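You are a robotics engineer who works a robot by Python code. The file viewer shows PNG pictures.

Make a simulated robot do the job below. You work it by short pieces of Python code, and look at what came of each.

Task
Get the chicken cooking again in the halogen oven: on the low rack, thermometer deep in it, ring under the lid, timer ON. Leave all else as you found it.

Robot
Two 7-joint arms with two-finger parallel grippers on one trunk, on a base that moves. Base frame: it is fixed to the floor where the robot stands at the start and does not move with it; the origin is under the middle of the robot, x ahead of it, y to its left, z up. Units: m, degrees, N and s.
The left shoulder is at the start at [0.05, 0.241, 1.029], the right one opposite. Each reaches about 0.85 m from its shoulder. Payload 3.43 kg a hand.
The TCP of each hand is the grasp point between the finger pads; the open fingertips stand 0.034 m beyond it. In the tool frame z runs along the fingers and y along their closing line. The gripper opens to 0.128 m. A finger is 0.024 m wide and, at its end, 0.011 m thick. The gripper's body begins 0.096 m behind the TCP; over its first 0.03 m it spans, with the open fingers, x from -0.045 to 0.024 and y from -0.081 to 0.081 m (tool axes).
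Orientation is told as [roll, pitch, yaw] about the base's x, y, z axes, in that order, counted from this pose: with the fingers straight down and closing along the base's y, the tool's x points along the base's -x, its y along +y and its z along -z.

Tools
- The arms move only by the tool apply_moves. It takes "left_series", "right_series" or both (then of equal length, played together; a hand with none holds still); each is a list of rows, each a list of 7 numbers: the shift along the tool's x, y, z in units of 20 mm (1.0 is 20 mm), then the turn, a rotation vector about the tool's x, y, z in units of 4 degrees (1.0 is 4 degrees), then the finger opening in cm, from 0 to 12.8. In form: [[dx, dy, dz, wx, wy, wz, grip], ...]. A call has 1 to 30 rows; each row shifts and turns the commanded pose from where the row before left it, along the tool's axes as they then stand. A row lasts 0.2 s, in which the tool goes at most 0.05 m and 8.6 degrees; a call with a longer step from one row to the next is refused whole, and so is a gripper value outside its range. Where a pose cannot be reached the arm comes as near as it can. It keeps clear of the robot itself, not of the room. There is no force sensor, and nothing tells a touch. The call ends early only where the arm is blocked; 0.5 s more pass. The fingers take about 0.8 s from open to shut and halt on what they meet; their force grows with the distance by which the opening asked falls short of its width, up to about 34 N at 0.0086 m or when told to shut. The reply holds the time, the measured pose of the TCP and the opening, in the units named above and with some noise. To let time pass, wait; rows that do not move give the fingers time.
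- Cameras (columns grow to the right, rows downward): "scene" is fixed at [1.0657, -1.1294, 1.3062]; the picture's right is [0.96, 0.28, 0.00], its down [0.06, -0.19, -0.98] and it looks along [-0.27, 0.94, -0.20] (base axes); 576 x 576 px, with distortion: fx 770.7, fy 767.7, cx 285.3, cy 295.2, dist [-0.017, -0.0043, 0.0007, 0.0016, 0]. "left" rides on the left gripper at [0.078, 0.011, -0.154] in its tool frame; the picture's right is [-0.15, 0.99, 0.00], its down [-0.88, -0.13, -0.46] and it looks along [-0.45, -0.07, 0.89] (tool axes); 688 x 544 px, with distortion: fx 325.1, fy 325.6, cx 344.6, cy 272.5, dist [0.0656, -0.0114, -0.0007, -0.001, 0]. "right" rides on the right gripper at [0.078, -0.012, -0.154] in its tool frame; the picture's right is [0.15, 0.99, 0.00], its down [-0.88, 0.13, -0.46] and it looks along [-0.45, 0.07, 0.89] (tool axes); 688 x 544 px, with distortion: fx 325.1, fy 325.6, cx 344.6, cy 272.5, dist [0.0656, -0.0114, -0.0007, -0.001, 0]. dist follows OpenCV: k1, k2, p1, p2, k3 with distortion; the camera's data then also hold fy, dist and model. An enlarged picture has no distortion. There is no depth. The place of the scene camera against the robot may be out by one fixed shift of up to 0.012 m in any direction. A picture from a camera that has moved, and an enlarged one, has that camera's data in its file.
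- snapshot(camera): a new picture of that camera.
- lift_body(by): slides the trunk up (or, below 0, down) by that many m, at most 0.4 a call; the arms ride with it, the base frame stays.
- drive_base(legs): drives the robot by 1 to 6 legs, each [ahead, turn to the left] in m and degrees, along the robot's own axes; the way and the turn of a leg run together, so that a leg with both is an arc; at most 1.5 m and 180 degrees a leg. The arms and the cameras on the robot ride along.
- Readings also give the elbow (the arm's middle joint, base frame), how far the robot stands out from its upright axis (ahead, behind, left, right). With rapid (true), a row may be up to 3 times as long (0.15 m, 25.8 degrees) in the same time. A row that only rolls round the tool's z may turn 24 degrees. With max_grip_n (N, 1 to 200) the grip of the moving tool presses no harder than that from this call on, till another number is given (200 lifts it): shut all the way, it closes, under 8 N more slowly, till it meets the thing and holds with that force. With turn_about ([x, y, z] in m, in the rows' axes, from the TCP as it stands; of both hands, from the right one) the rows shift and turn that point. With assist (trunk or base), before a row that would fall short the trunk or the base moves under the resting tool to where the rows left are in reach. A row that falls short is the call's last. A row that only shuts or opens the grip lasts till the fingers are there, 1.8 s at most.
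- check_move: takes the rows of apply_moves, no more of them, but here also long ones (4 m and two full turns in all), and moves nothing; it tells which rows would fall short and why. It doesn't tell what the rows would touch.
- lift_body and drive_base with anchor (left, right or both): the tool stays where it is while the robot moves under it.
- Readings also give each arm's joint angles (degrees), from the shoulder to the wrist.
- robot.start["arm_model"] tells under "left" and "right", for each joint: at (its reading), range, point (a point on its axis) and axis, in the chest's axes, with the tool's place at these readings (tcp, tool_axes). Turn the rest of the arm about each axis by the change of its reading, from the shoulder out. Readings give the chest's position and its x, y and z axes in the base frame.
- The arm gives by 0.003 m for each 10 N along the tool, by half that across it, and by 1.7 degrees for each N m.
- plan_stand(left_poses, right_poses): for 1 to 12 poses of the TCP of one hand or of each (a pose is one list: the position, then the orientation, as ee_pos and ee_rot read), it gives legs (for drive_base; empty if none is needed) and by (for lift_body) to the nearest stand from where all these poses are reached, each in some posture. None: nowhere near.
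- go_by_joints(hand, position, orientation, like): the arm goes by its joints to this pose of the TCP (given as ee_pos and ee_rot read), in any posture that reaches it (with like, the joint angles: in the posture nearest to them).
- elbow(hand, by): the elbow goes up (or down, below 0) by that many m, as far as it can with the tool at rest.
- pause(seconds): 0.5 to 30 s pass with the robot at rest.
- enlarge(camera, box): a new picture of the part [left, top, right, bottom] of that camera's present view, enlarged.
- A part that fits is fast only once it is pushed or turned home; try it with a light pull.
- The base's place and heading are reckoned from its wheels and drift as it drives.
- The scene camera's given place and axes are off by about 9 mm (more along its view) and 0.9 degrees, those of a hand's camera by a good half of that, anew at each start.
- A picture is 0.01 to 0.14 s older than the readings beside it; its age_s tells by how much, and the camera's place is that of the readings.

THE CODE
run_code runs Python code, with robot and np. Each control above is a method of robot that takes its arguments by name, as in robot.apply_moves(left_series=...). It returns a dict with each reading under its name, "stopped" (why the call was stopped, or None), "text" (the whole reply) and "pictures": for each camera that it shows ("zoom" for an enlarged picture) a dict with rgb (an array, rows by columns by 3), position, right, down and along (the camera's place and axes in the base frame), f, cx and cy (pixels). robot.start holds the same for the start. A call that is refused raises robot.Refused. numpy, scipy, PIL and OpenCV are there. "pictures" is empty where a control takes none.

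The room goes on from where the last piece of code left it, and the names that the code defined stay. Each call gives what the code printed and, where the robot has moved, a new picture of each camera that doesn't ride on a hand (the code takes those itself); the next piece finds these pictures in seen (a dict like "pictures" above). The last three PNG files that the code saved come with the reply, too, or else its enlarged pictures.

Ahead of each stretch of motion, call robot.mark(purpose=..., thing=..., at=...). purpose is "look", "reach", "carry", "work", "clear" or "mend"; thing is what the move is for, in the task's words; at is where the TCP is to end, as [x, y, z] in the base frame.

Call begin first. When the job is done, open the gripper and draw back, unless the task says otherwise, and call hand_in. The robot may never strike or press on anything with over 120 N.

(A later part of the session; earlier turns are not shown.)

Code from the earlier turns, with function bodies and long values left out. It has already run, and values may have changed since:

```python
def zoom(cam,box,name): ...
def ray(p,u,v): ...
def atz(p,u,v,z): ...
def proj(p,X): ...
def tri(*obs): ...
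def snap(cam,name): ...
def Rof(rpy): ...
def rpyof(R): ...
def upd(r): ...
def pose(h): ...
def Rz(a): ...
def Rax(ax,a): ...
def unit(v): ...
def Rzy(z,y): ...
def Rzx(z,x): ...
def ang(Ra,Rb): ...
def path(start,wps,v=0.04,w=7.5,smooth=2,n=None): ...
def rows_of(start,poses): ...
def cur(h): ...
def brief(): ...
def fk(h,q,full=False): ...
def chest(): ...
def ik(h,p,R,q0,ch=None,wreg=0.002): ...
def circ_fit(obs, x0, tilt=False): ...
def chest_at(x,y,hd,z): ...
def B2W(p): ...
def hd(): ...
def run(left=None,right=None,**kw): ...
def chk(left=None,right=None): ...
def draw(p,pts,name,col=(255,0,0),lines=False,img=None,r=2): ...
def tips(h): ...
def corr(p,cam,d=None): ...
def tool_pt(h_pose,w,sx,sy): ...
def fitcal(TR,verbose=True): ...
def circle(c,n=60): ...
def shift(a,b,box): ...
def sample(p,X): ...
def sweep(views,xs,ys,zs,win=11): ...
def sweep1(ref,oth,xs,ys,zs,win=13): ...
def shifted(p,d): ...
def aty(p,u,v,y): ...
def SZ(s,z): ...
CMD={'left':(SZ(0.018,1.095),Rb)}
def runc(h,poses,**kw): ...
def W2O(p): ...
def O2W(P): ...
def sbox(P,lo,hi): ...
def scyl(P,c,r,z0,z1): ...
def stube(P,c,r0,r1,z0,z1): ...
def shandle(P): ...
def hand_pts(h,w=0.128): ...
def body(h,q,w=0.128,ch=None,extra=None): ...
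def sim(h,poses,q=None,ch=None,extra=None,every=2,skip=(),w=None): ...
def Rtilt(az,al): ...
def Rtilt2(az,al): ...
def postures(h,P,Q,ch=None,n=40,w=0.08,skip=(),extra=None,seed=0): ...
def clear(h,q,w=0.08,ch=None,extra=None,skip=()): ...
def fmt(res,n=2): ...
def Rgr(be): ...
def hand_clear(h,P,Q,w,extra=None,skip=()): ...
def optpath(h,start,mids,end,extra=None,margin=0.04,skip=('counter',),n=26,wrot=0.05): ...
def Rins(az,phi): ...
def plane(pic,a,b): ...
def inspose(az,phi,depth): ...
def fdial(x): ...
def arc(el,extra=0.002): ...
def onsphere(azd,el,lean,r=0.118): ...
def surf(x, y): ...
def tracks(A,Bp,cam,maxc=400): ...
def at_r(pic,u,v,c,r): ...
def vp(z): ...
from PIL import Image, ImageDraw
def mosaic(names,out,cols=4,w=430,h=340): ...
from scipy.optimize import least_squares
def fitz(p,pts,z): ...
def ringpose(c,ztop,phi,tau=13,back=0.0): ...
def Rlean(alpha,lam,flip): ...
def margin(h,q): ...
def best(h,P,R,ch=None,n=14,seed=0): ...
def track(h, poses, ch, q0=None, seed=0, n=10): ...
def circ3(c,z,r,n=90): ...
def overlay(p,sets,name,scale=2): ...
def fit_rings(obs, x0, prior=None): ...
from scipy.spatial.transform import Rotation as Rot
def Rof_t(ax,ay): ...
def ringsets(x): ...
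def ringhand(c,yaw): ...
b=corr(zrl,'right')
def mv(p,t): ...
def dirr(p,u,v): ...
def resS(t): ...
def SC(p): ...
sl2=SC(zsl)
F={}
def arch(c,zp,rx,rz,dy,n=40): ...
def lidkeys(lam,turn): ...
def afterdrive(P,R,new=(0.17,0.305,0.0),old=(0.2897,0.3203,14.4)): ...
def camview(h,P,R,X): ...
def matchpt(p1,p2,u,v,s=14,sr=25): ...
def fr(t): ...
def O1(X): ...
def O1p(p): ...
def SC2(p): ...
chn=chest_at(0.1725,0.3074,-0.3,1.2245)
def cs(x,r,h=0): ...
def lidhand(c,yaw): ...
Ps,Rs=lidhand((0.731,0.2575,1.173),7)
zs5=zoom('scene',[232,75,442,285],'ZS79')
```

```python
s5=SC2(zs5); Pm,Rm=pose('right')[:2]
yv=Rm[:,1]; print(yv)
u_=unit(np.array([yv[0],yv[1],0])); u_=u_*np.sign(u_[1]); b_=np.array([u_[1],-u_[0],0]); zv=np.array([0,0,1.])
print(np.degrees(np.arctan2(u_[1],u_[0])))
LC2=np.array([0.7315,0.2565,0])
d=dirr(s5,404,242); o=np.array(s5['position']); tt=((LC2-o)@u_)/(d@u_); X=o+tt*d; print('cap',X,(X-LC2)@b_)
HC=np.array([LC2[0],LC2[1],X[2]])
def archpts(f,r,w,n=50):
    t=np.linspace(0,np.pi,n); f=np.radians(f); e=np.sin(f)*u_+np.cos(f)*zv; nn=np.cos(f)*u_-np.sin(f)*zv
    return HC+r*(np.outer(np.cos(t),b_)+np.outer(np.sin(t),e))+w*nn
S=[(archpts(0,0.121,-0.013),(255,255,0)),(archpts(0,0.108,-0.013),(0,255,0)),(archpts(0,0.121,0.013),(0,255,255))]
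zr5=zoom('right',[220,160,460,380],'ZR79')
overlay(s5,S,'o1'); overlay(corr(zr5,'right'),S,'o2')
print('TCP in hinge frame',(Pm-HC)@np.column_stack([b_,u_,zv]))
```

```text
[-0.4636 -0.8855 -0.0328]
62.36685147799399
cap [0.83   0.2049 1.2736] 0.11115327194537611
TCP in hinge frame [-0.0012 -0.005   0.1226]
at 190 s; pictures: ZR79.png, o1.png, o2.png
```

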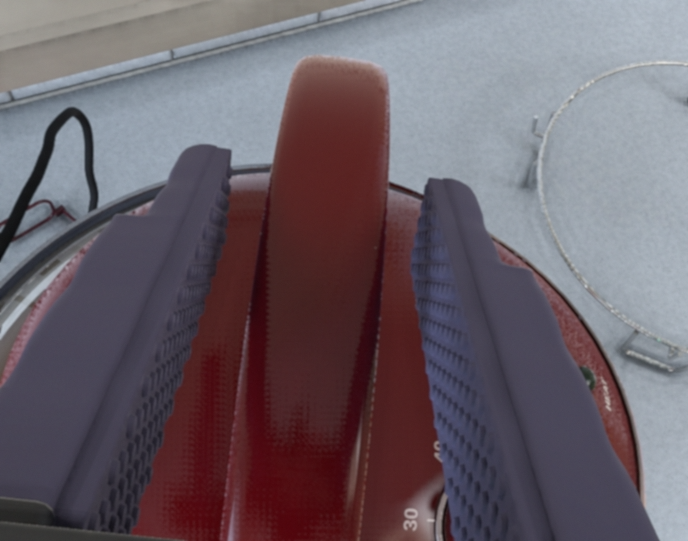

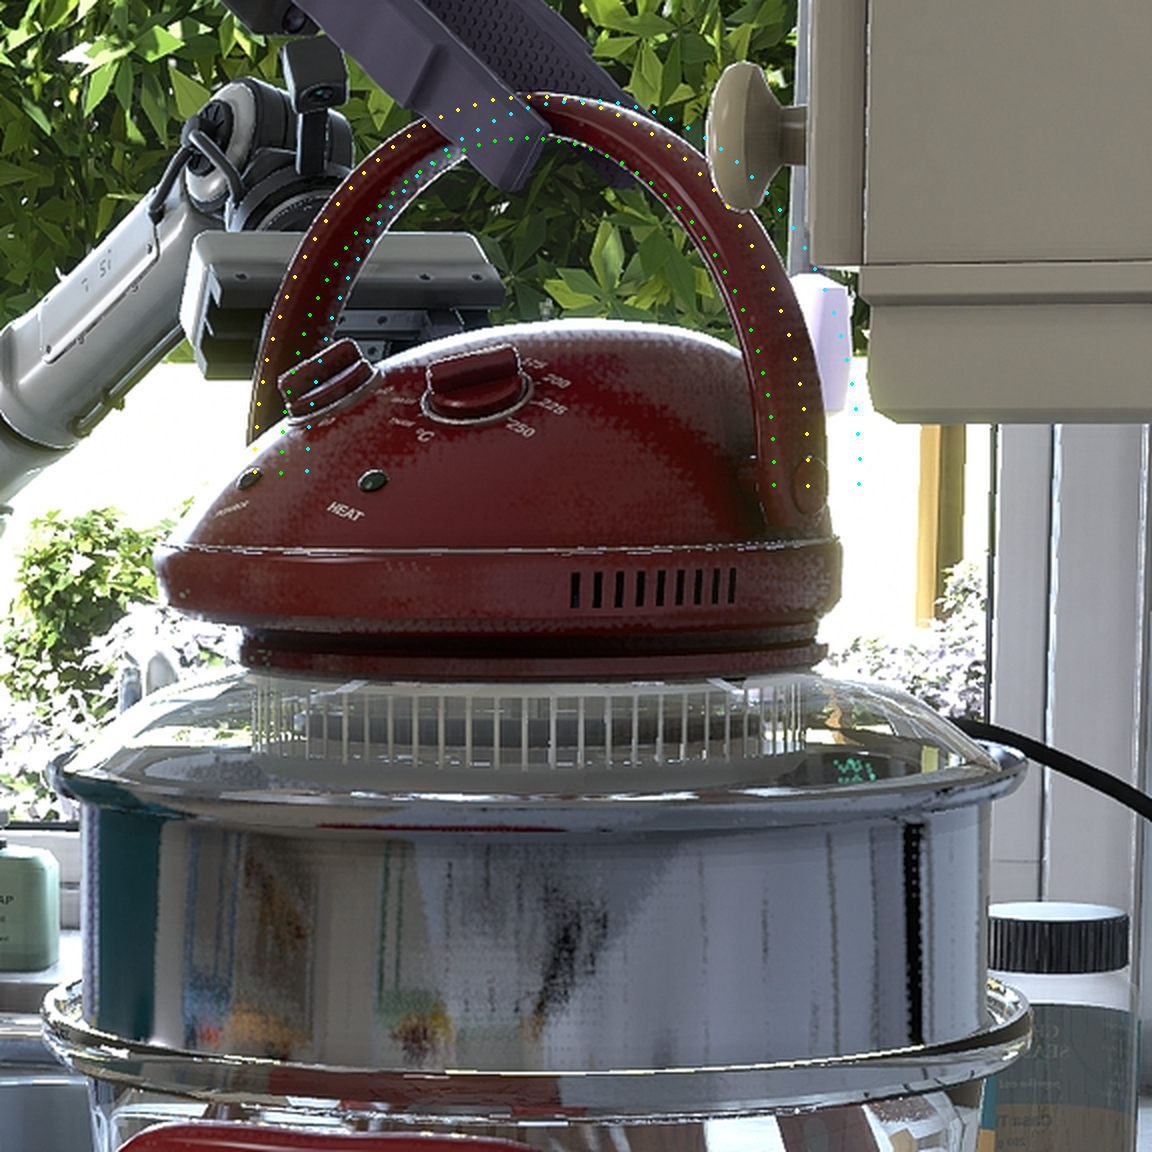

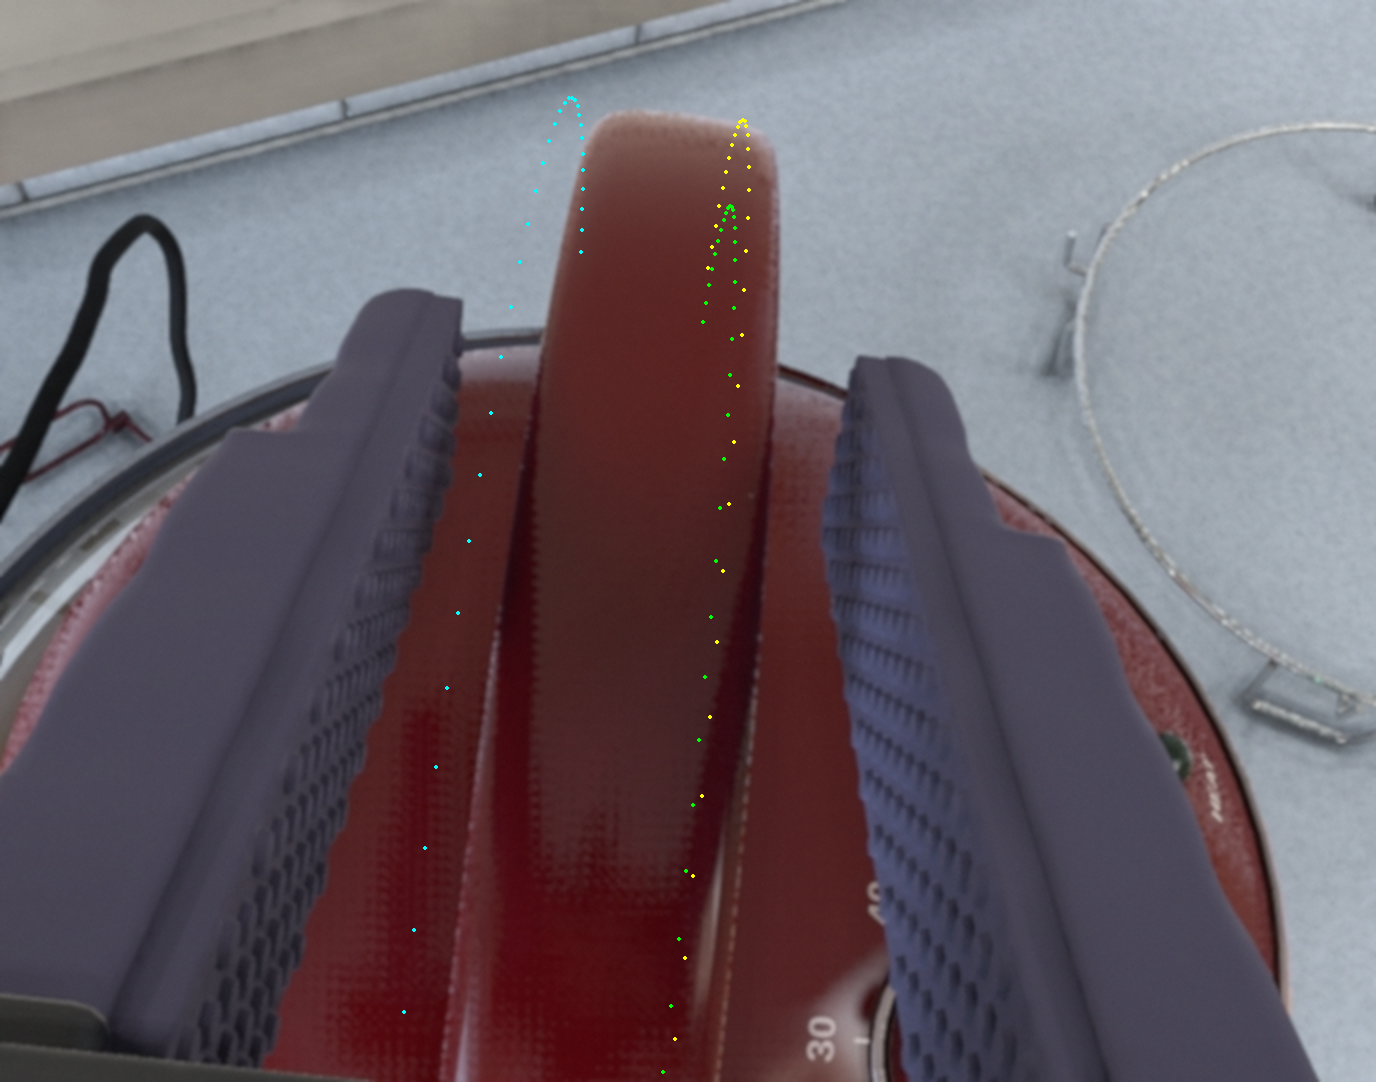

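```python
HC=np.array([LC2[0],LC2[1],1.2745])-0.0055*u_
Pc,Rc=CMD['right'][:2]
g=4.5; ptool=np.array([-0.012,g/200,0.034])
q0=(Pc+Rc@ptool-HC)@np.column_stack([b_,u_,zv]); print(q0)
Rflat=Rlean(-27.6,53,True)
def foldpose(f):
    fr=np.radians(f); e=np.sin(fr)*u_+np.cos(fr)*zv; nn=np.cos(fr)*u_-np.sin(fr)*zv
    rho=np.interp(f,[0,8,28,70,90],[q0[2],0.099,0.1145,0.116,0.119]); be=np.interp(f,[0,8,28,90],[q0[0],0.014,0.0,-0.008])
    yaw=np.interp(f,[0,15,80],[0,0,24]); R=Rz(yaw)@Rflat
    q=HC+rho*e-0.013*nn+be*b_
    return q-R@ptool,R,g
allf=[foldpose(f) for f in (0,6,14,24,34,44,54,64,73,81,87,91)]
qR=np.array([138.9,1.8,-99.0,66.1,-95.9,99.8,82.9])
r=track('right',[(P,R) for P,R,_ in allf],chn,q0=qR); print(r[0]); 
for q,(P,R,_) in zip(r[1],allf): print(P.round(3),q.round())
chk(right=allf)
robot.mark(purpose='work',thing='lid handle',at=[float(v) for v in allf[-1][0]])
runc('right',allf[:2])
zs6=zoom('scene',[232,75,442,285],'ZS80'); pR=snap('right','R80')
```

```text
[ 0.019  -0.0202  0.0905]
10.81090795991846
[0.733 0.26  1.395] [ 138.   -2. -100.   62.  -96.  100.   80.]
[0.734 0.271 1.402] [ 138.   -4. -100.   57.  -96.  100.   79.]
[0.736 0.287 1.408] [ 138.   -9. -100.   51.  -96.  100.   76.]
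[0.738 0.309 1.412] [138. -11. -99.  47. -96.  98.  73.]
[0.742 0.327 1.407] [137. -12. -98.  47. -96.  96.  72.]
[0.747 0.342 1.396] [136. -12. -97.  48. -97.  93.  71.]
[0.751 0.356 1.383] [135. -11. -97.  51. -97.  90.  71.]
[0.755 0.366 1.367] [133. -10. -97.  56. -98.  87.  72.]
[0.756 0.374 1.351] [132.  -8. -97.  60. -98.  84.  73.]
[0.757 0.38  1.336] [131.  -6. -97.  63. -99.  82.  74.]
[0.758 0.383 1.324] [ 130.   -7.  -98.   65. -100.   82.   75.]
[0.759 0.385 1.315] [ 129.   -7.  -98.   66. -100.   81.   76.]
12 rows: every row is in reach
right [0.7323 0.27   1.4015] [0.1, 53.1, 152.6] w 0.0446 dev [-1.6198 -1.2461 -0.7541] 0.2
at 191 s; pictures: scene, ZS80.png, R80.png
```

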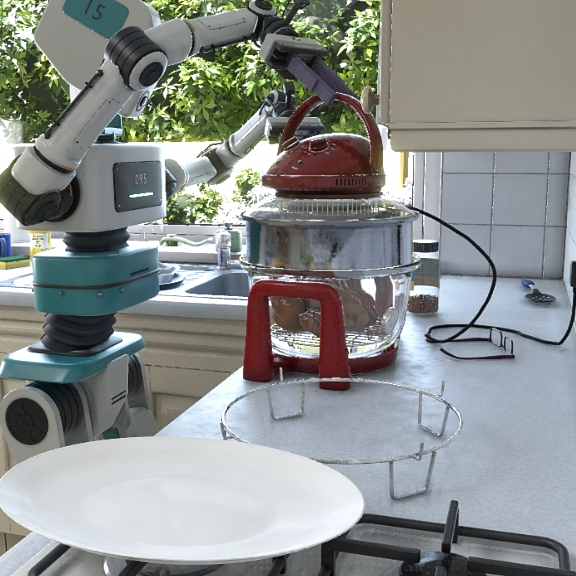

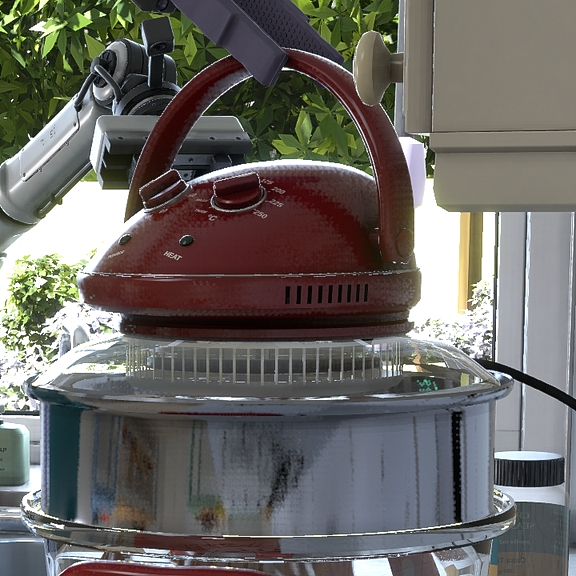

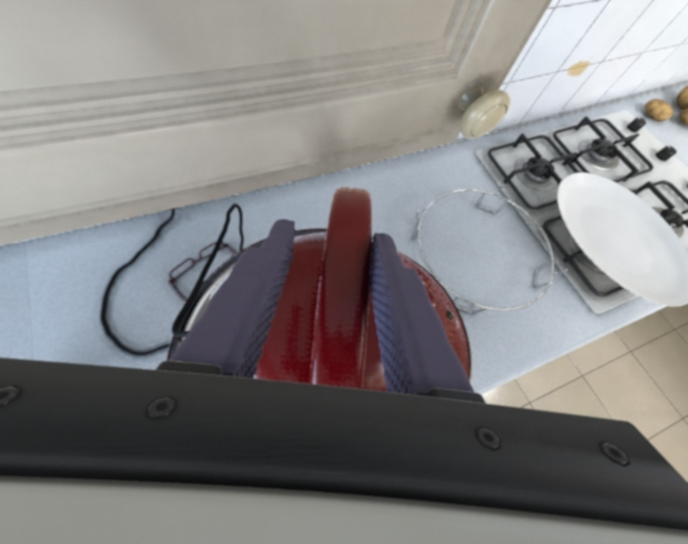

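```python
runc('right',allf[2:9])
zs6=zoom('scene',[232,75,442,285],'ZS81'); pR=snap('right','R81'); zl6=zoom('left',[230,0,580,230],'ZL81')
```

```text
right [0.7552 0.3735 1.351 ] [0.2, 53.2, 174.2] w 0.0446 dev [-1.1007 -0.6288 -0.024 ] 0.3
at 193 s; pictures: scene, ZS81.png, R81.png, ZL81.png
```

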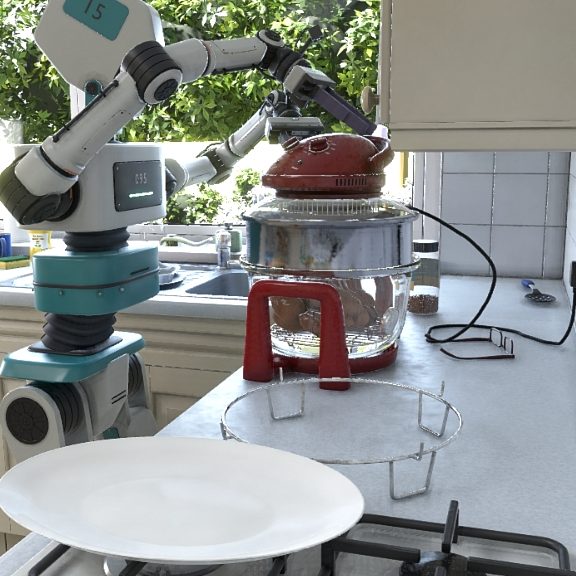

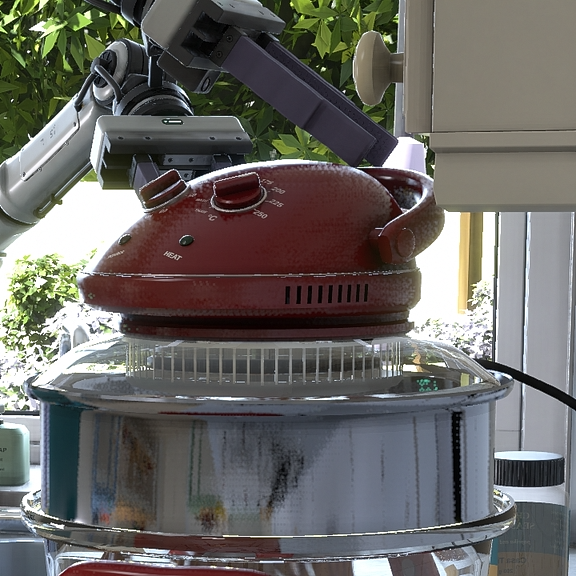

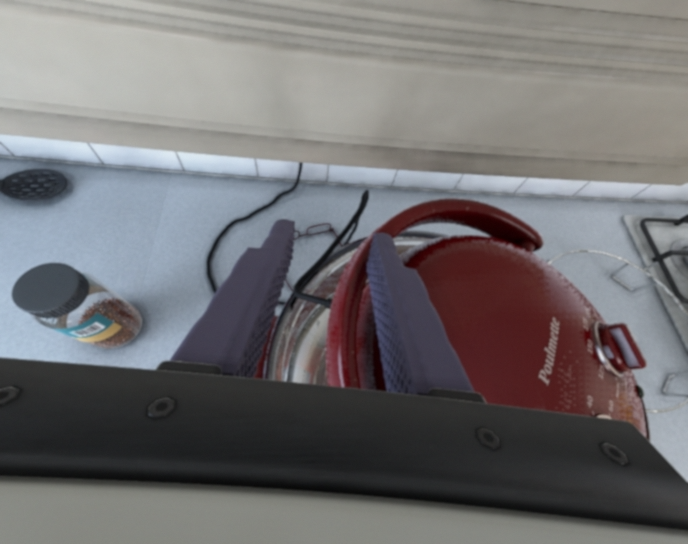

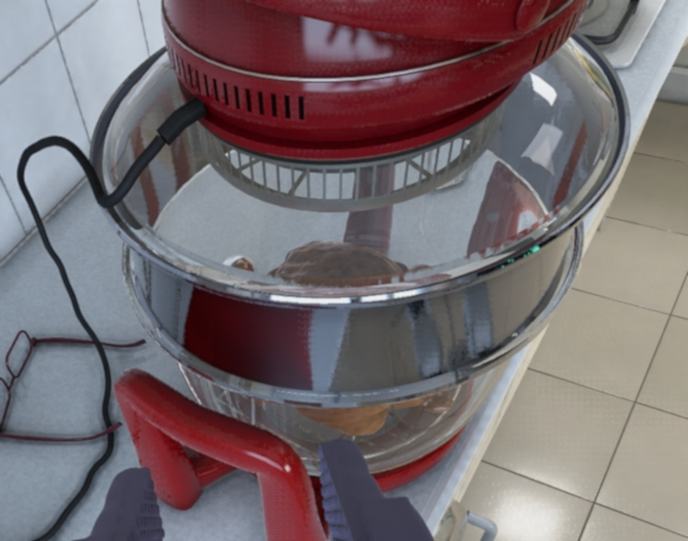

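```python
runc('right',[foldpose(f) for f in (79,84,88)])
zs6=zoom('scene',[300,100,420,220],'ZS82'); zr6=zoom('right',[250,170,500,380],'ZR82'); zl6=zoom('left',[230,0,580,230],'ZL82')
```

```text
right [0.757  0.384  1.3217] [0.1, 53.2, 176.4] w 0.0446 dev [-1.4206  0.3802  0.02  ] 0.2
at 194 s; pictures: scene, ZS82.png, ZR82.png, ZL82.png
```

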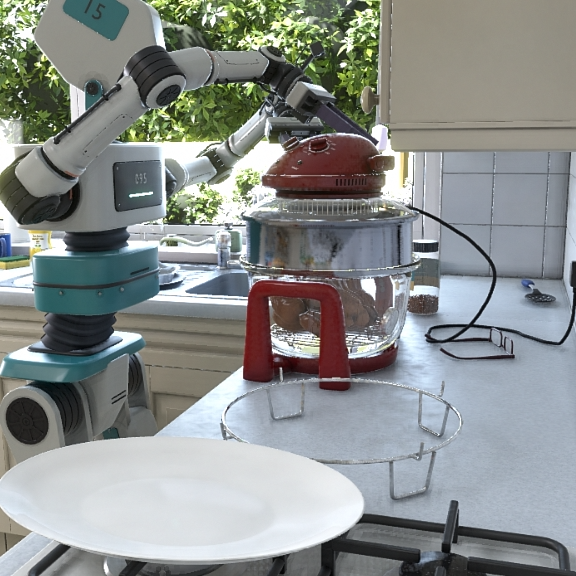

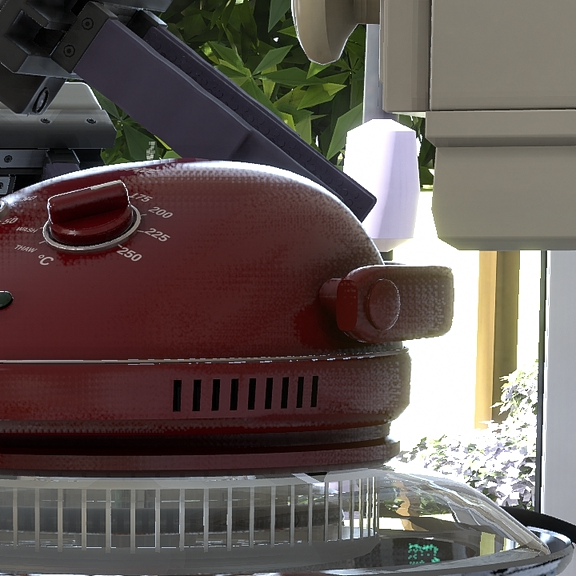

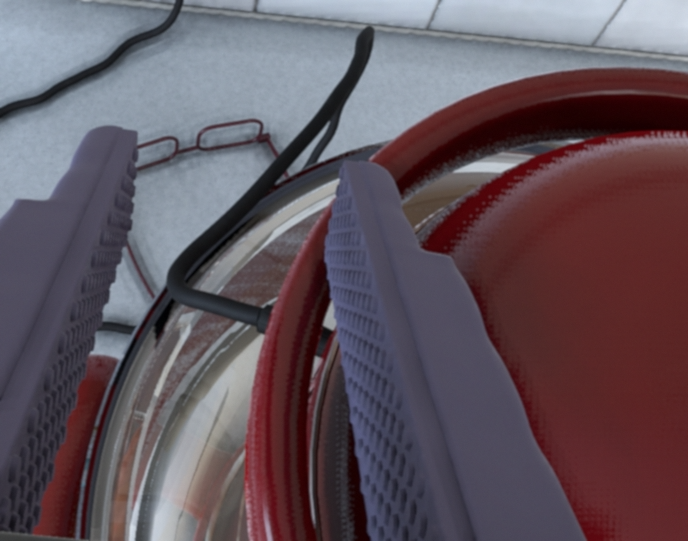

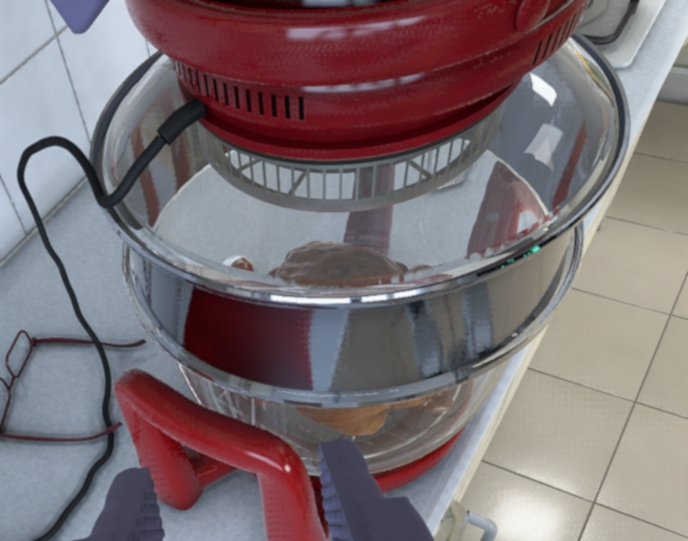

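```python
runc('right',[foldpose(91)])
zs6=zoom('scene',[300,100,420,220],'ZS83')
```

```text
right [0.7578 0.3852 1.3168] [0.1, 53.3, 176.4] w 0.0446 dev [-0.8719  0.5438  1.3335] 0.3
at 194 s; pictures: scene, ZS83.png
```

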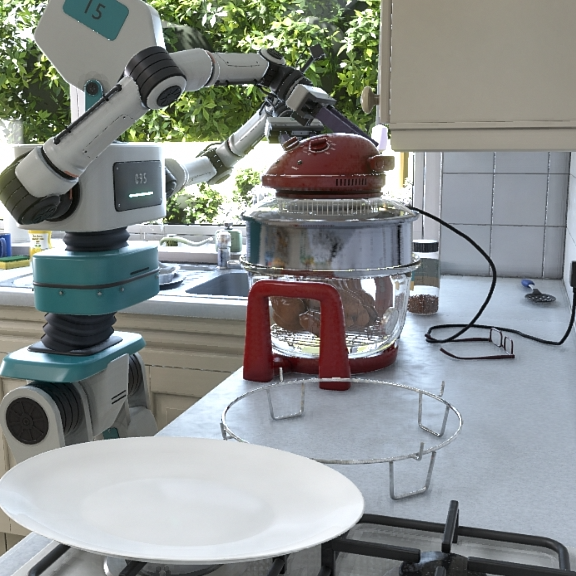

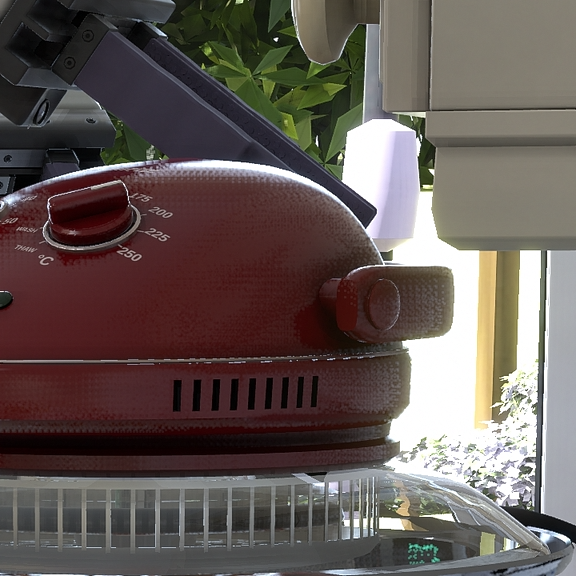

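```python
def crop(p,box,name,s=6):
    im=Image.fromarray(p['rgb']).crop(box); im=im.resize((im.width*s,im.height*s),Image.BICUBIC); im.save(name+'.png')
crop(sl2,(150,175,280,280),'k1',8); crop(b,(460,260,560,370),'k2',8)
zk=zoom('scene',[265,115,345,195],'k3')
```

```text
at 194 s; pictures: k1.png, k2.png, k3.png
```

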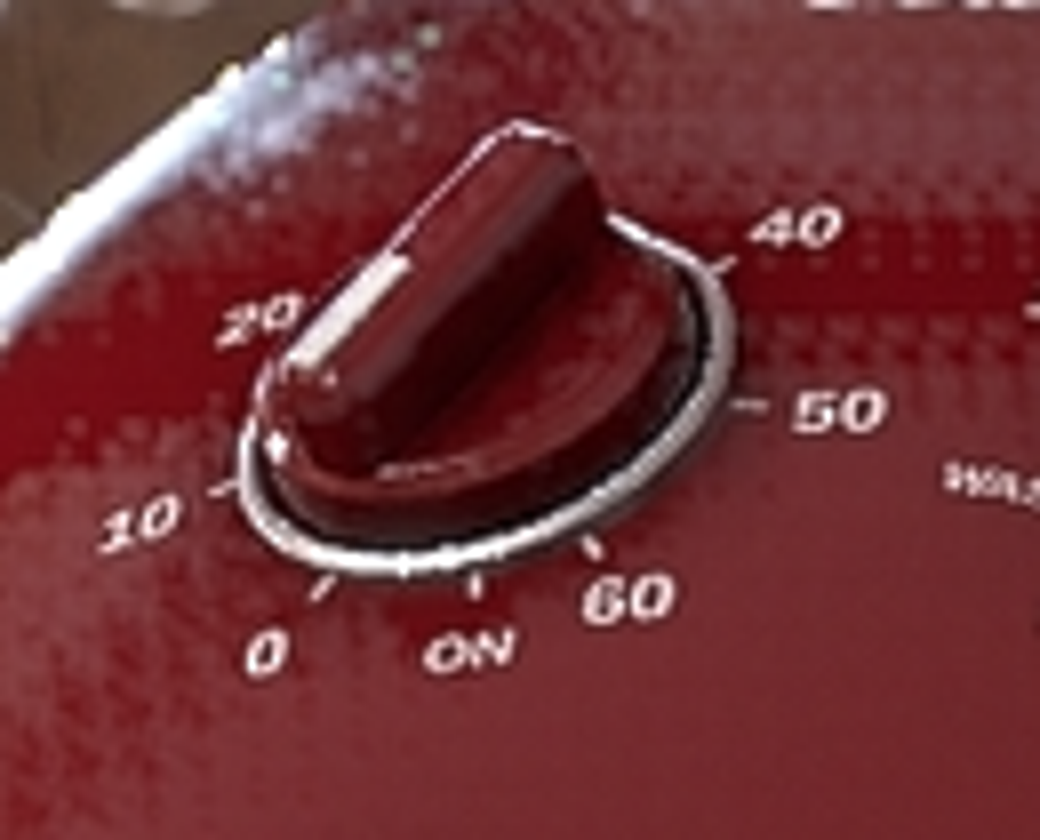

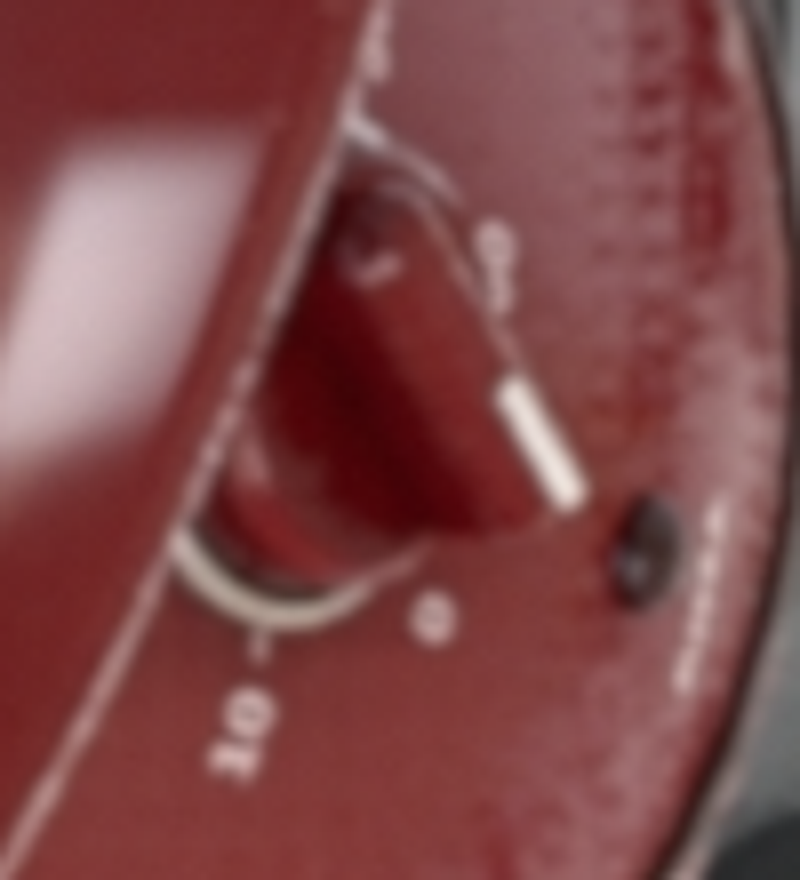

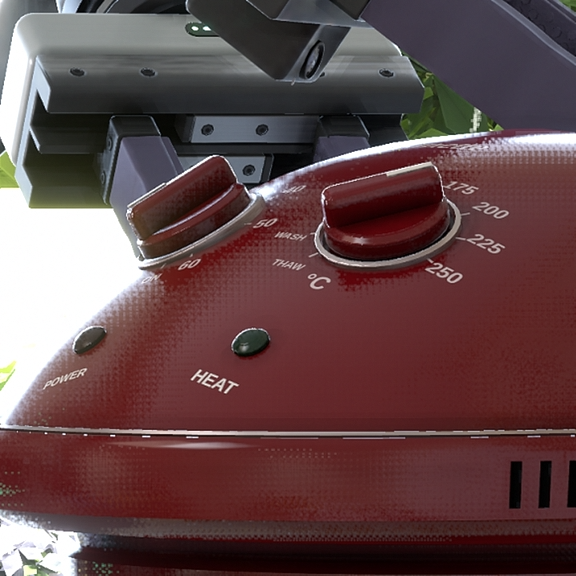

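```python
def uc(box,pts,s=8): return [(box[0]+(x+0.5)/s-0.5,box[1]+(y+0.5)/s-0.5) for x,y in pts]
B1=(150,175);B2=(460,260)
p1=uc(B1,[(250,440),(250,490),(285,535),(340,560),(410,565),(490,550),(560,520),(630,475),(690,415),(722,350),(715,290),(670,250),(615,218)])
p2=uc(B2,[(180,545),(220,592),(290,617),(345,600),(355,130),(410,160),(450,195)])
bestk=None
for rr in (0.0175,0.0185,0.019,0.0195,0.020,0.021):
    xk,f=fit_rings([(sl2,rr,0,p1),(b,rr,0,p2)],np.array([0.829,-0.253,1.093,24,-14.])); print(rr,xk.round(4),np.sqrt((f**2).mean()).round(2))
    if bestk is None or (f**2).mean()<bestk[0]: bestk=((f**2).mean(),xk,rr)
xk=bestk[1]; K0=xk[:3]; N0=Rof_t(xk[3],xk[4])[:,2]; print(K0,N0)
M1=tri((sl2,*uc(B1,[(295,362)])[0]),(b,*uc(B2,[(572,503)])[0]))[0]; M2=tri((sl2,*uc(B1,[(402,257)])[0]),(b,*uc(B2,[(508,385)])[0]))[0]
print('mark heights',(M1-K0)@N0,(M2-K0)@N0)
def onpl(p,uv,K,N,h=0):
    d=dirr(p,*uv); o=np.array(p['position']); return o+d*(((K+h*N)-o)@N)/(d@N)
T0=unit(onpl(sl2,uc(B1,[(322,588)])[0],K0,N0,-0.002)-K0+0.002*N0); W0=np.cross(N0,T0)
for nm,uv in dict(ON=(475,588),t60=(593,547),t50=(750,405),t40=(725,265),t10=(222,490)).items():
    v=onpl(sl2,uc(B1,[uv])[0],K0,N0,-0.002)-K0; print(nm,np.degrees(np.arctan2(v@W0,v@T0)).round(1),np.linalg.norm(v).round(4))
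for M in (M1,M2): v=M-K0; print('mark',np.degrees(np.arctan2(v@W0,v@T0)).round(1),np.hypot(v@W0,v@T0).round(4))
v=M1-M2; print('mark dir',np.degrees(np.arctan2(v@W0,v@T0)).round(1))
# the lid's present pose from lamps, labels and the hinge cap in the scene picture
sk=SC2(zk)
def lidT(t):
    Q=Rz(t[3])@Rof_t(t[4],t[5]); return lambda X:Q@(np.array(X)-[0.861,-0.192,1.064])+t[:3], Q
obsL=[(sk,F['power'],(90,338)),(sk,F['heat'],(251,341)),(sk,K0,(202,228)),(SC2(zs6),np.array([0.861+0.122,-0.197,1.0645]),(383,305))]
def resl(t):
    T,Q=lidT(t); out=[]
    for p,X,uv in obsL:
        d=dirr(p,*uv); W=T(X)-p['position']; e=W-(W@d)*d; out+=[1000*e@p['right'],1000*e@p['down']]
    out+=[(t[0]-0.7315)/0.003,(t[1]-0.2565)/0.002,(t[3]+28)/1.5,t[4]/0.5,t[5]/0.5]
    return np.array(out)
r=least_squares(resl,np.array([0.7315,0.2565,1.2745,-28,0,0]),x_scale=[.001,.001,.001,.2,.2,.2]); print(r.x.round(4),r.fun.round(1))
T,Q=lidT(r.x); K=T(K0); N=Q@N0; TZ=Q@T0; print(K,N,TZ)
```

```text
0.0175 [  0.8305  -0.2537   1.0926  26.8401 -14.5129] 0.43
0.0185 [  0.8309  -0.2529   1.0927  24.2681 -13.0754] 1.02
0.019 [  0.8313  -0.2519   1.0924  22.0933 -13.3419] 1.35
0.0195 [ 0.8282 -0.2557  1.0943 23.2755 -1.3006] 1.63
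0.02 [  0.8318  -0.2497   1.0916  17.8303 -15.3565] 1.89
0.021 [  0.8319  -0.2474   1.0911  15.0557 -17.4379] 2.23
[ 0.8305 -0.2537  1.0926] [-0.2415 -0.4466  0.8615]
mark heights 0.013612479741373794 0.013489283475359425
ON 37.6 0.0188
t60 62.8 0.0193
t50 109.5 0.0196
t40 161.0 0.0191
t10 -50.2 0.0197
mark 3.1 0.0131
mark 15.7 0.0019
mark dir 1.0
[  0.729    0.2566   1.2722 -28.6421   0.0626  -0.0604] [ 0.2  0.4 -0.7 -0.5 -0.2 -0.2  0.9  0.3 -0.8  0.  -0.4  0.1 -0.1]
[0.6726 0.217  1.3007] [-0.4273 -0.2766  0.8608] [-0.7366 -0.4456 -0.5088]
at 194 s; pictures: none, as the robot has not moved
```

```python
def knobpose(h,turn=0,extra=0):
    R=Rzx(-N,-TZ) if False else np.column_stack([-TZ,np.cross(-N,-TZ),-N])
    R=R@Rax([0,1,0],extra)
    Qk=Rot.from_rotvec(np.radians(turn)*N).as_matrix()
    R=Qk@R
    return K+h*N-0.034*R[:,2],R
print(rpyof(knobpose(0.0055)[1]),knobpose(0.0055)[0], np.linalg.det(knobpose(0)[1]))
qR=np.array([129.,-7,-98,66,-100,81,76])
for ex in (0,8):
    ks=[(np.array([0.735,0.365,1.385]),Rlean(2,48,True)),(np.array([0.68,0.27,1.395]),Rlean(18,40,True)),knobpose(0.04,0,ex),knobpose(0.0055,0,ex),knobpose(0.0055,20,ex),knobpose(0.0055,40,ex)]
    r=track('right',ks,chn,q0=qR); print(ex,rpyof(ks[3][1]).round(),None if r is None else (round(r[0]),[q.round().astype(int).tolist() for q in r[1]]))
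    chk(right=[(P,R,3) for P,R in ks])
```

```text
[  -0.8898   30.5847 -148.8308] [0.6558 0.2061 1.3347] 0.999999999999999
0 [  -1.   31. -149.] (19, [[134, -3, -91, 59, -92, 86, 61], [133, 20, -82, 79, -82, 90, 46], [129, 33, -78, 86, -71, 96, 30], [126, 33, -79, 89, -74, 92, 31], [125, 33, -78, 89, -74, 93, 11], [124, 33, -76, 89, -75, 94, -9]])
6 rows: every row is in reach
8 [  -1.   39. -149.] (20, [[134, -3, -91, 59, -92, 86, 61], [133, 20, -82, 79, -82, 90, 46], [128, 40, -77, 96, -74, 89, 33], [125, 40, -79, 99, -77, 85, 35], [123, 40, -76, 97, -76, 85, 13], [121, 40, -74, 95, -74, 87, -10]])
6 rows: every row is in reach
at 194 s; pictures: scene
```

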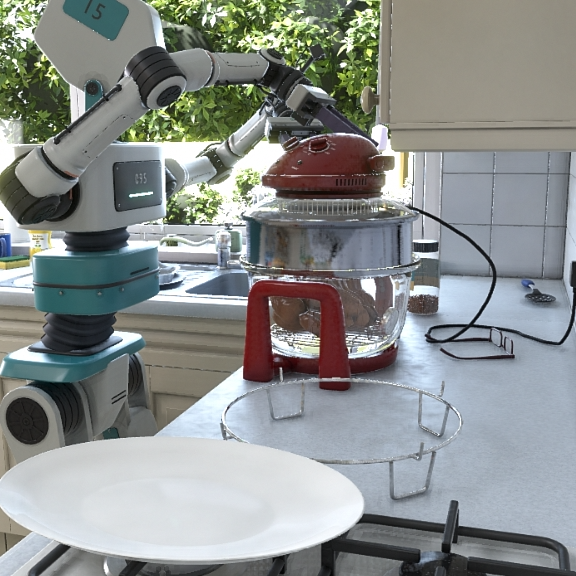

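```python
robot.mark(purpose='reach',thing='timer',at=[float(v) for v in knobpose(0.0055)[0]])
Pc,Rc=CMD['right'][:2]
ps=path((Pc,Rc,4.5),[(Pc+[-0.012,0,0.04],Rc,4.5),(np.array([0.725,0.355,1.388]),Rlean(3,47,True),3.5),(np.array([0.675,0.265,1.392]),Rlean(20,38,True),3),(*knobpose(0.033),2.8)],v=0.035)
print(len(ps)); chk(right=ps); runc('right',ps)
zr7=zoom('right',[260,150,420,330],'ZR84'); zs7=zoom('scene',[255,90,351,186],'ZS84'); pR=snap('right','R84')
```

```text
9
9 rows: every row is in reach
right [0.6425 0.1976 1.3567] [-1.1, 30.7, -148.6] w 0.0287 dev [-1.5116 -0.8904 -1.6789] 0.4
at 197 s; pictures: scene, ZR84.png, ZS84.png, R84.png
```

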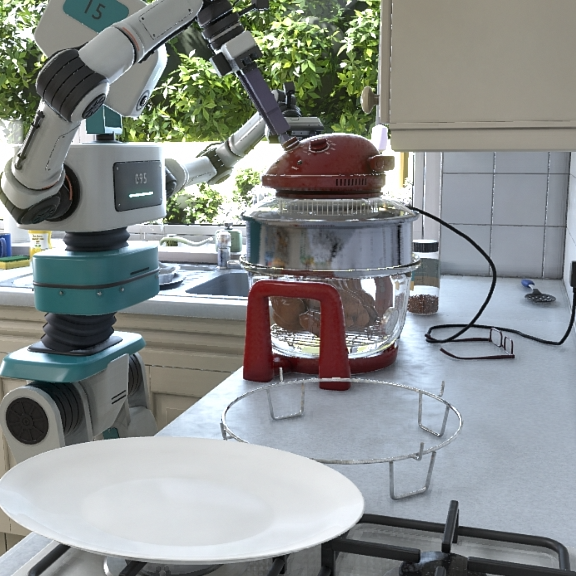

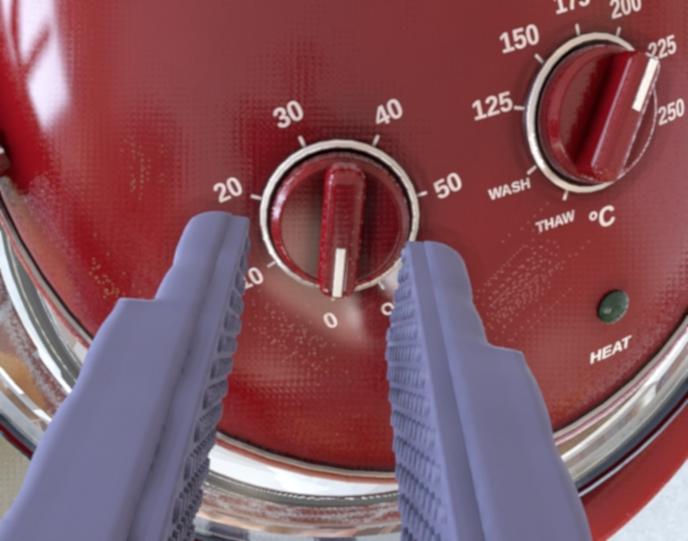

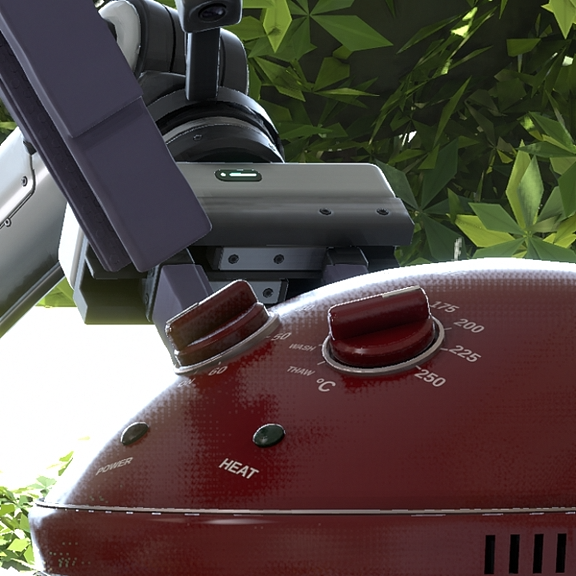

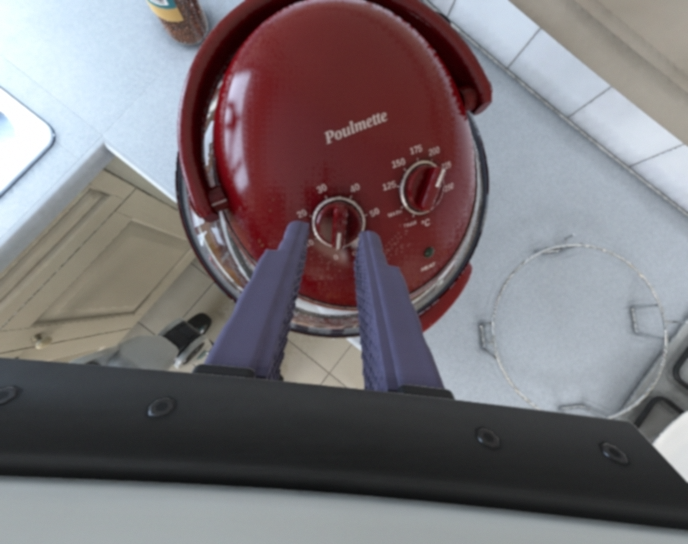

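```python
a7=corr(zr7,'right'); s7_=SC2(zs7)
pr=[(264,215),(272,185),(295,158),(340,142),(385,158),(408,186),(417,215),(272,250),(300,282),(375,285),(400,262)]
psn=[(176,372),(200,366),(240,349),(270,330)]
ax0=np.degrees(Rot.align_vectors([N],[[0,0,1]])[0].as_rotvec())
for rr in (0.0165,0.017,0.0175):
    xk2,f=fit_rings([(a7,rr,0,pr),(s7_,rr,0,psn)],np.array([*K,ax0[0],ax0[1]])); print(rr,xk2.round(4),Rof_t(xk2[3],xk2[4])[:,2].round(3),np.sqrt((f**2).mean()).round(2))
Kc=tri((a7,340,219),(s7_,228,346)); print(Kc)
K2=Kc[0]; Wn=np.cross(N,TZ)
for nm,uv in dict(t20=(256,197),t30=(303,142),t40=(377,141),t50=(423,193),t10=(271,265),ON=(381,286),l0=(331,320)).items():
    v=onpl(a7,uv,K2,N,-0.002)-K2; print(nm,np.degrees(np.arctan2(v@Wn,v@TZ)).round(1),np.linalg.norm(v).round(4))
m1=onpl(a7,(337,295),K2,N,0.0135)-K2; m2=onpl(a7,(340,249),K2,N,0.0135)-K2; print('mark',np.degrees(np.arctan2((m1-m2)@Wn,(m1-m2)@TZ)),m1@Wn,m2@Wn)
Pm,Rm=pose('right')[:2]; print('knob in the tool frame',(K2-Pm)@Rm, 'bar width',np.linalg.norm(onpl(a7,(321,230),K2,N,0.009)-onpl(a7,(362,232),K2,N,0.009)))
```

```text
0.0165 [  0.6734   0.2152   1.2988  13.5117 -21.5389] [-0.364 -0.228  0.903] 0.78
0.017 [  0.6734   0.2151   1.2989  13.9416 -22.0922] [-0.372 -0.235  0.898] 0.37
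0.0175 [  0.6735   0.2151   1.2986  13.5869 -23.5087] [-0.395 -0.228  0.89 ] 0.19
(array([0.6734, 0.2152, 1.2988]), array([0.0002, 0.0002]))
t20 -95.3 0.0197
t30 -146.3 0.0192
t40 163.2 0.0196
t50 115.3 0.0199
t10 -45.4 0.0202
ON 38.3 0.0198
l0 3.7 0.0262
mark 4.870835309974356 0.0013797268941502026 0.0004600984320577914
knob in the tool frame [0.0011 0.0024 0.0679] bar width 0.00903463566905905
at 197 s; pictures: none, as the robot has not moved
```

```python
N=unit(np.array([-0.41,-0.252,0.876])); TZ=Rot.from_rotvec(np.radians(4.5)*N).apply(TZ); TZ=unit(TZ-(TZ@N)*N)
K=K2+np.array([0.001,0.0005,0.001])
runc('right',[(*knobpose(0.018),2.4),(*knobpose(0.0065),2.4)])
Pm,Rm=pose('right')[:2]; print('knob in the tool frame',((K2-Pm)@Rm).round(4))
zr7=zoom('right',[260,150,420,330],'ZR85'); zs7=zoom('scene',[255,90,351,186],'ZS85')
```

```text
right [0.6568 0.2069 1.3351] [2.1, 28.7, -143.6] w 0.0238 dev [-1.0365  1.3861 -0.2181] 0.2
knob in the tool frame [-0.0013  0.0017  0.0407]
at 198 s; pictures: scene, ZR85.png, ZS85.png
```

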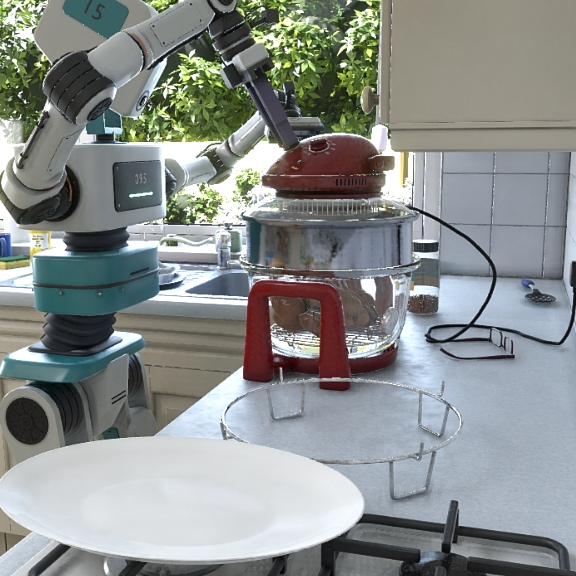

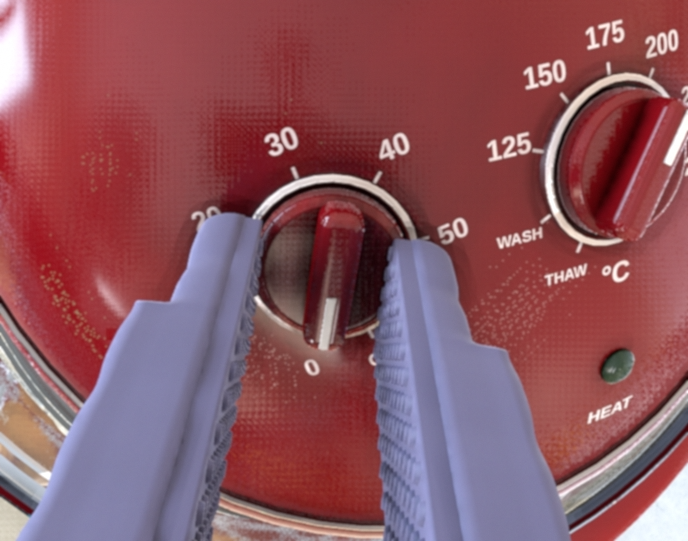

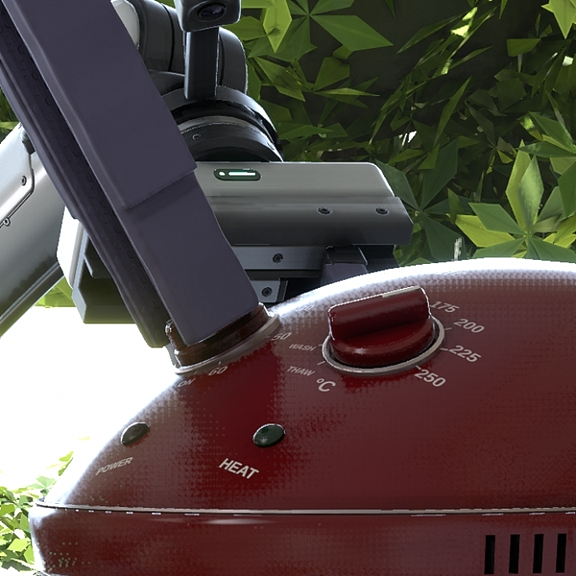

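```python
K=K+0.0018*Rm[:,1]-0.001*Rm[:,0]
robot.mark(purpose='work',thing='timer',at=[float(v) for v in knobpose(0.0063)[0]])
runc('right',[(*knobpose(0.0063),2.0),(*knobpose(0.0063),0)],max_grip_n=20)
brief()
runc('right',[(*knobpose(0.0063,t),0) for t in (5,11,17,23,29,33,35.5)])
zr7=zoom('right',[260,150,420,330],'ZR86'); zs7=zoom('scene',[255,90,351,186],'ZS86')
```

```text
right [0.6568 0.202  1.336 ] [2.2, 29.0, -143.6] w 0.0085 dev [-1.4545 -1.5772  1.2795] 0.3
left [0.6026, 0.5804, 1.271] [0.1, 56.0, 126.0] w 0.0501 q [131.2, 85.9, -97.0, 112.9, -52.4, 67.3, -20.9] el [0.2628, 0.8602, 1.2505]
right [0.6568, 0.202, 1.336] [2.2, 29.0, -143.6] w 0.0085 q [127.3, 33.3, -81.0, 87.6, -72.1, 93.3, 25.3] el [0.4321, -0.086, 1.3869]
base [0.1725, 0.3074, -0.3] chest [0.1742, 0.3097, 1.2232] t 198.9 stopped None
right [0.6583 0.2012 1.335 ] [19.2, 22.4, -105.5] w 0.0085 dev [ 0.0455 -2.3772  0.2795] 0.8
at 201 s; pictures: scene, ZR86.png, ZS86.png
```

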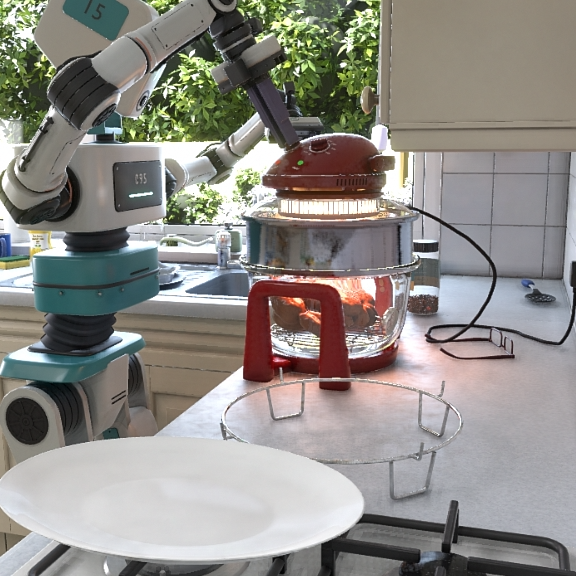

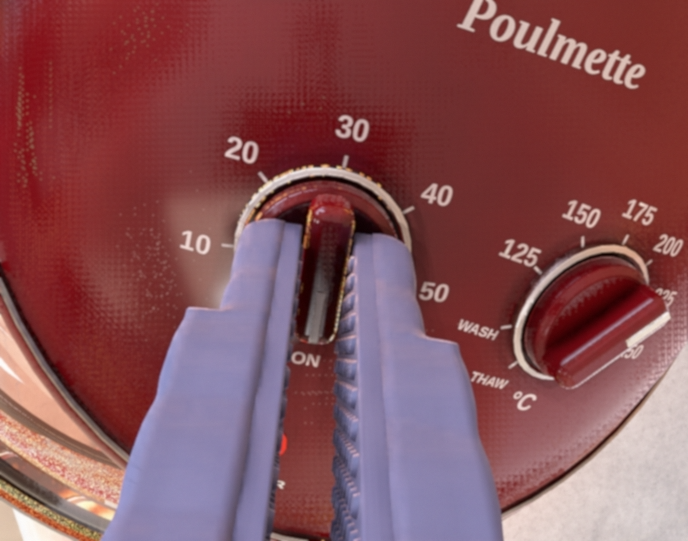

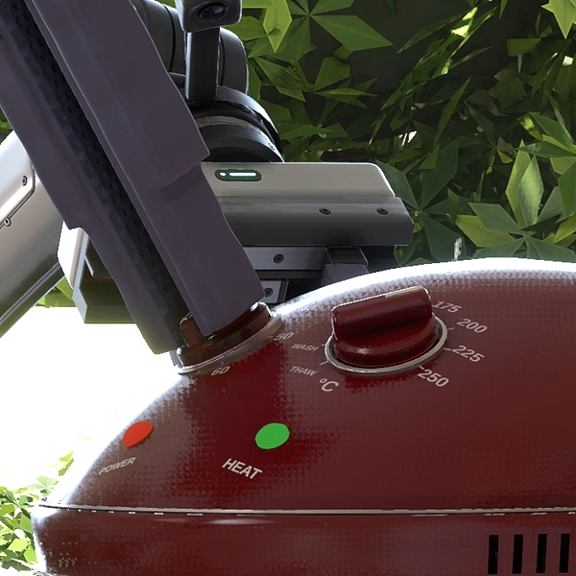

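```python
Pk1,Rk1=knobpose(0.0063,35.0)
Pend=np.array([0.575,0.02,1.36]); Rend=Rlean(48,50,True)
robot.mark(purpose='clear',thing='timer',at=[float(v) for v in Pend])
runc('right',[(Pk1,Rk1,3.0)],max_grip_n=200)
ps=path((Pk1,Rk1,3.0),[(*knobpose(0.045,35),3.5),(np.array([0.61,0.13,1.375]),Rlean(58,38,True),6),(Pend,Rend,8)],v=0.035)
print(len(ps),rpyof(Rk1),rpyof(Rend)); chk(right=ps)
r=track('right',[(P,R) for P,R,_ in ps],chn,q0=np.array([124.,33,-76,89,-75,94,-9])); print(None if r is None else (r[0],r[1][-1].round()))
```

```text
right [0.6566 0.2036 1.3341] [19.3, 22.0, -105.4] w 0.0293 dev [-1.6545  0.0228 -0.6205] 0.2
9 [  19.1288   21.9257 -105.5355] [  -0.   50. -132.]
9 rows: every row is in reach
(16.218360053642698, array([120.,  75., -65., 103., -58.,  89.,  -4.]))
at 201 s; pictures: scene
```

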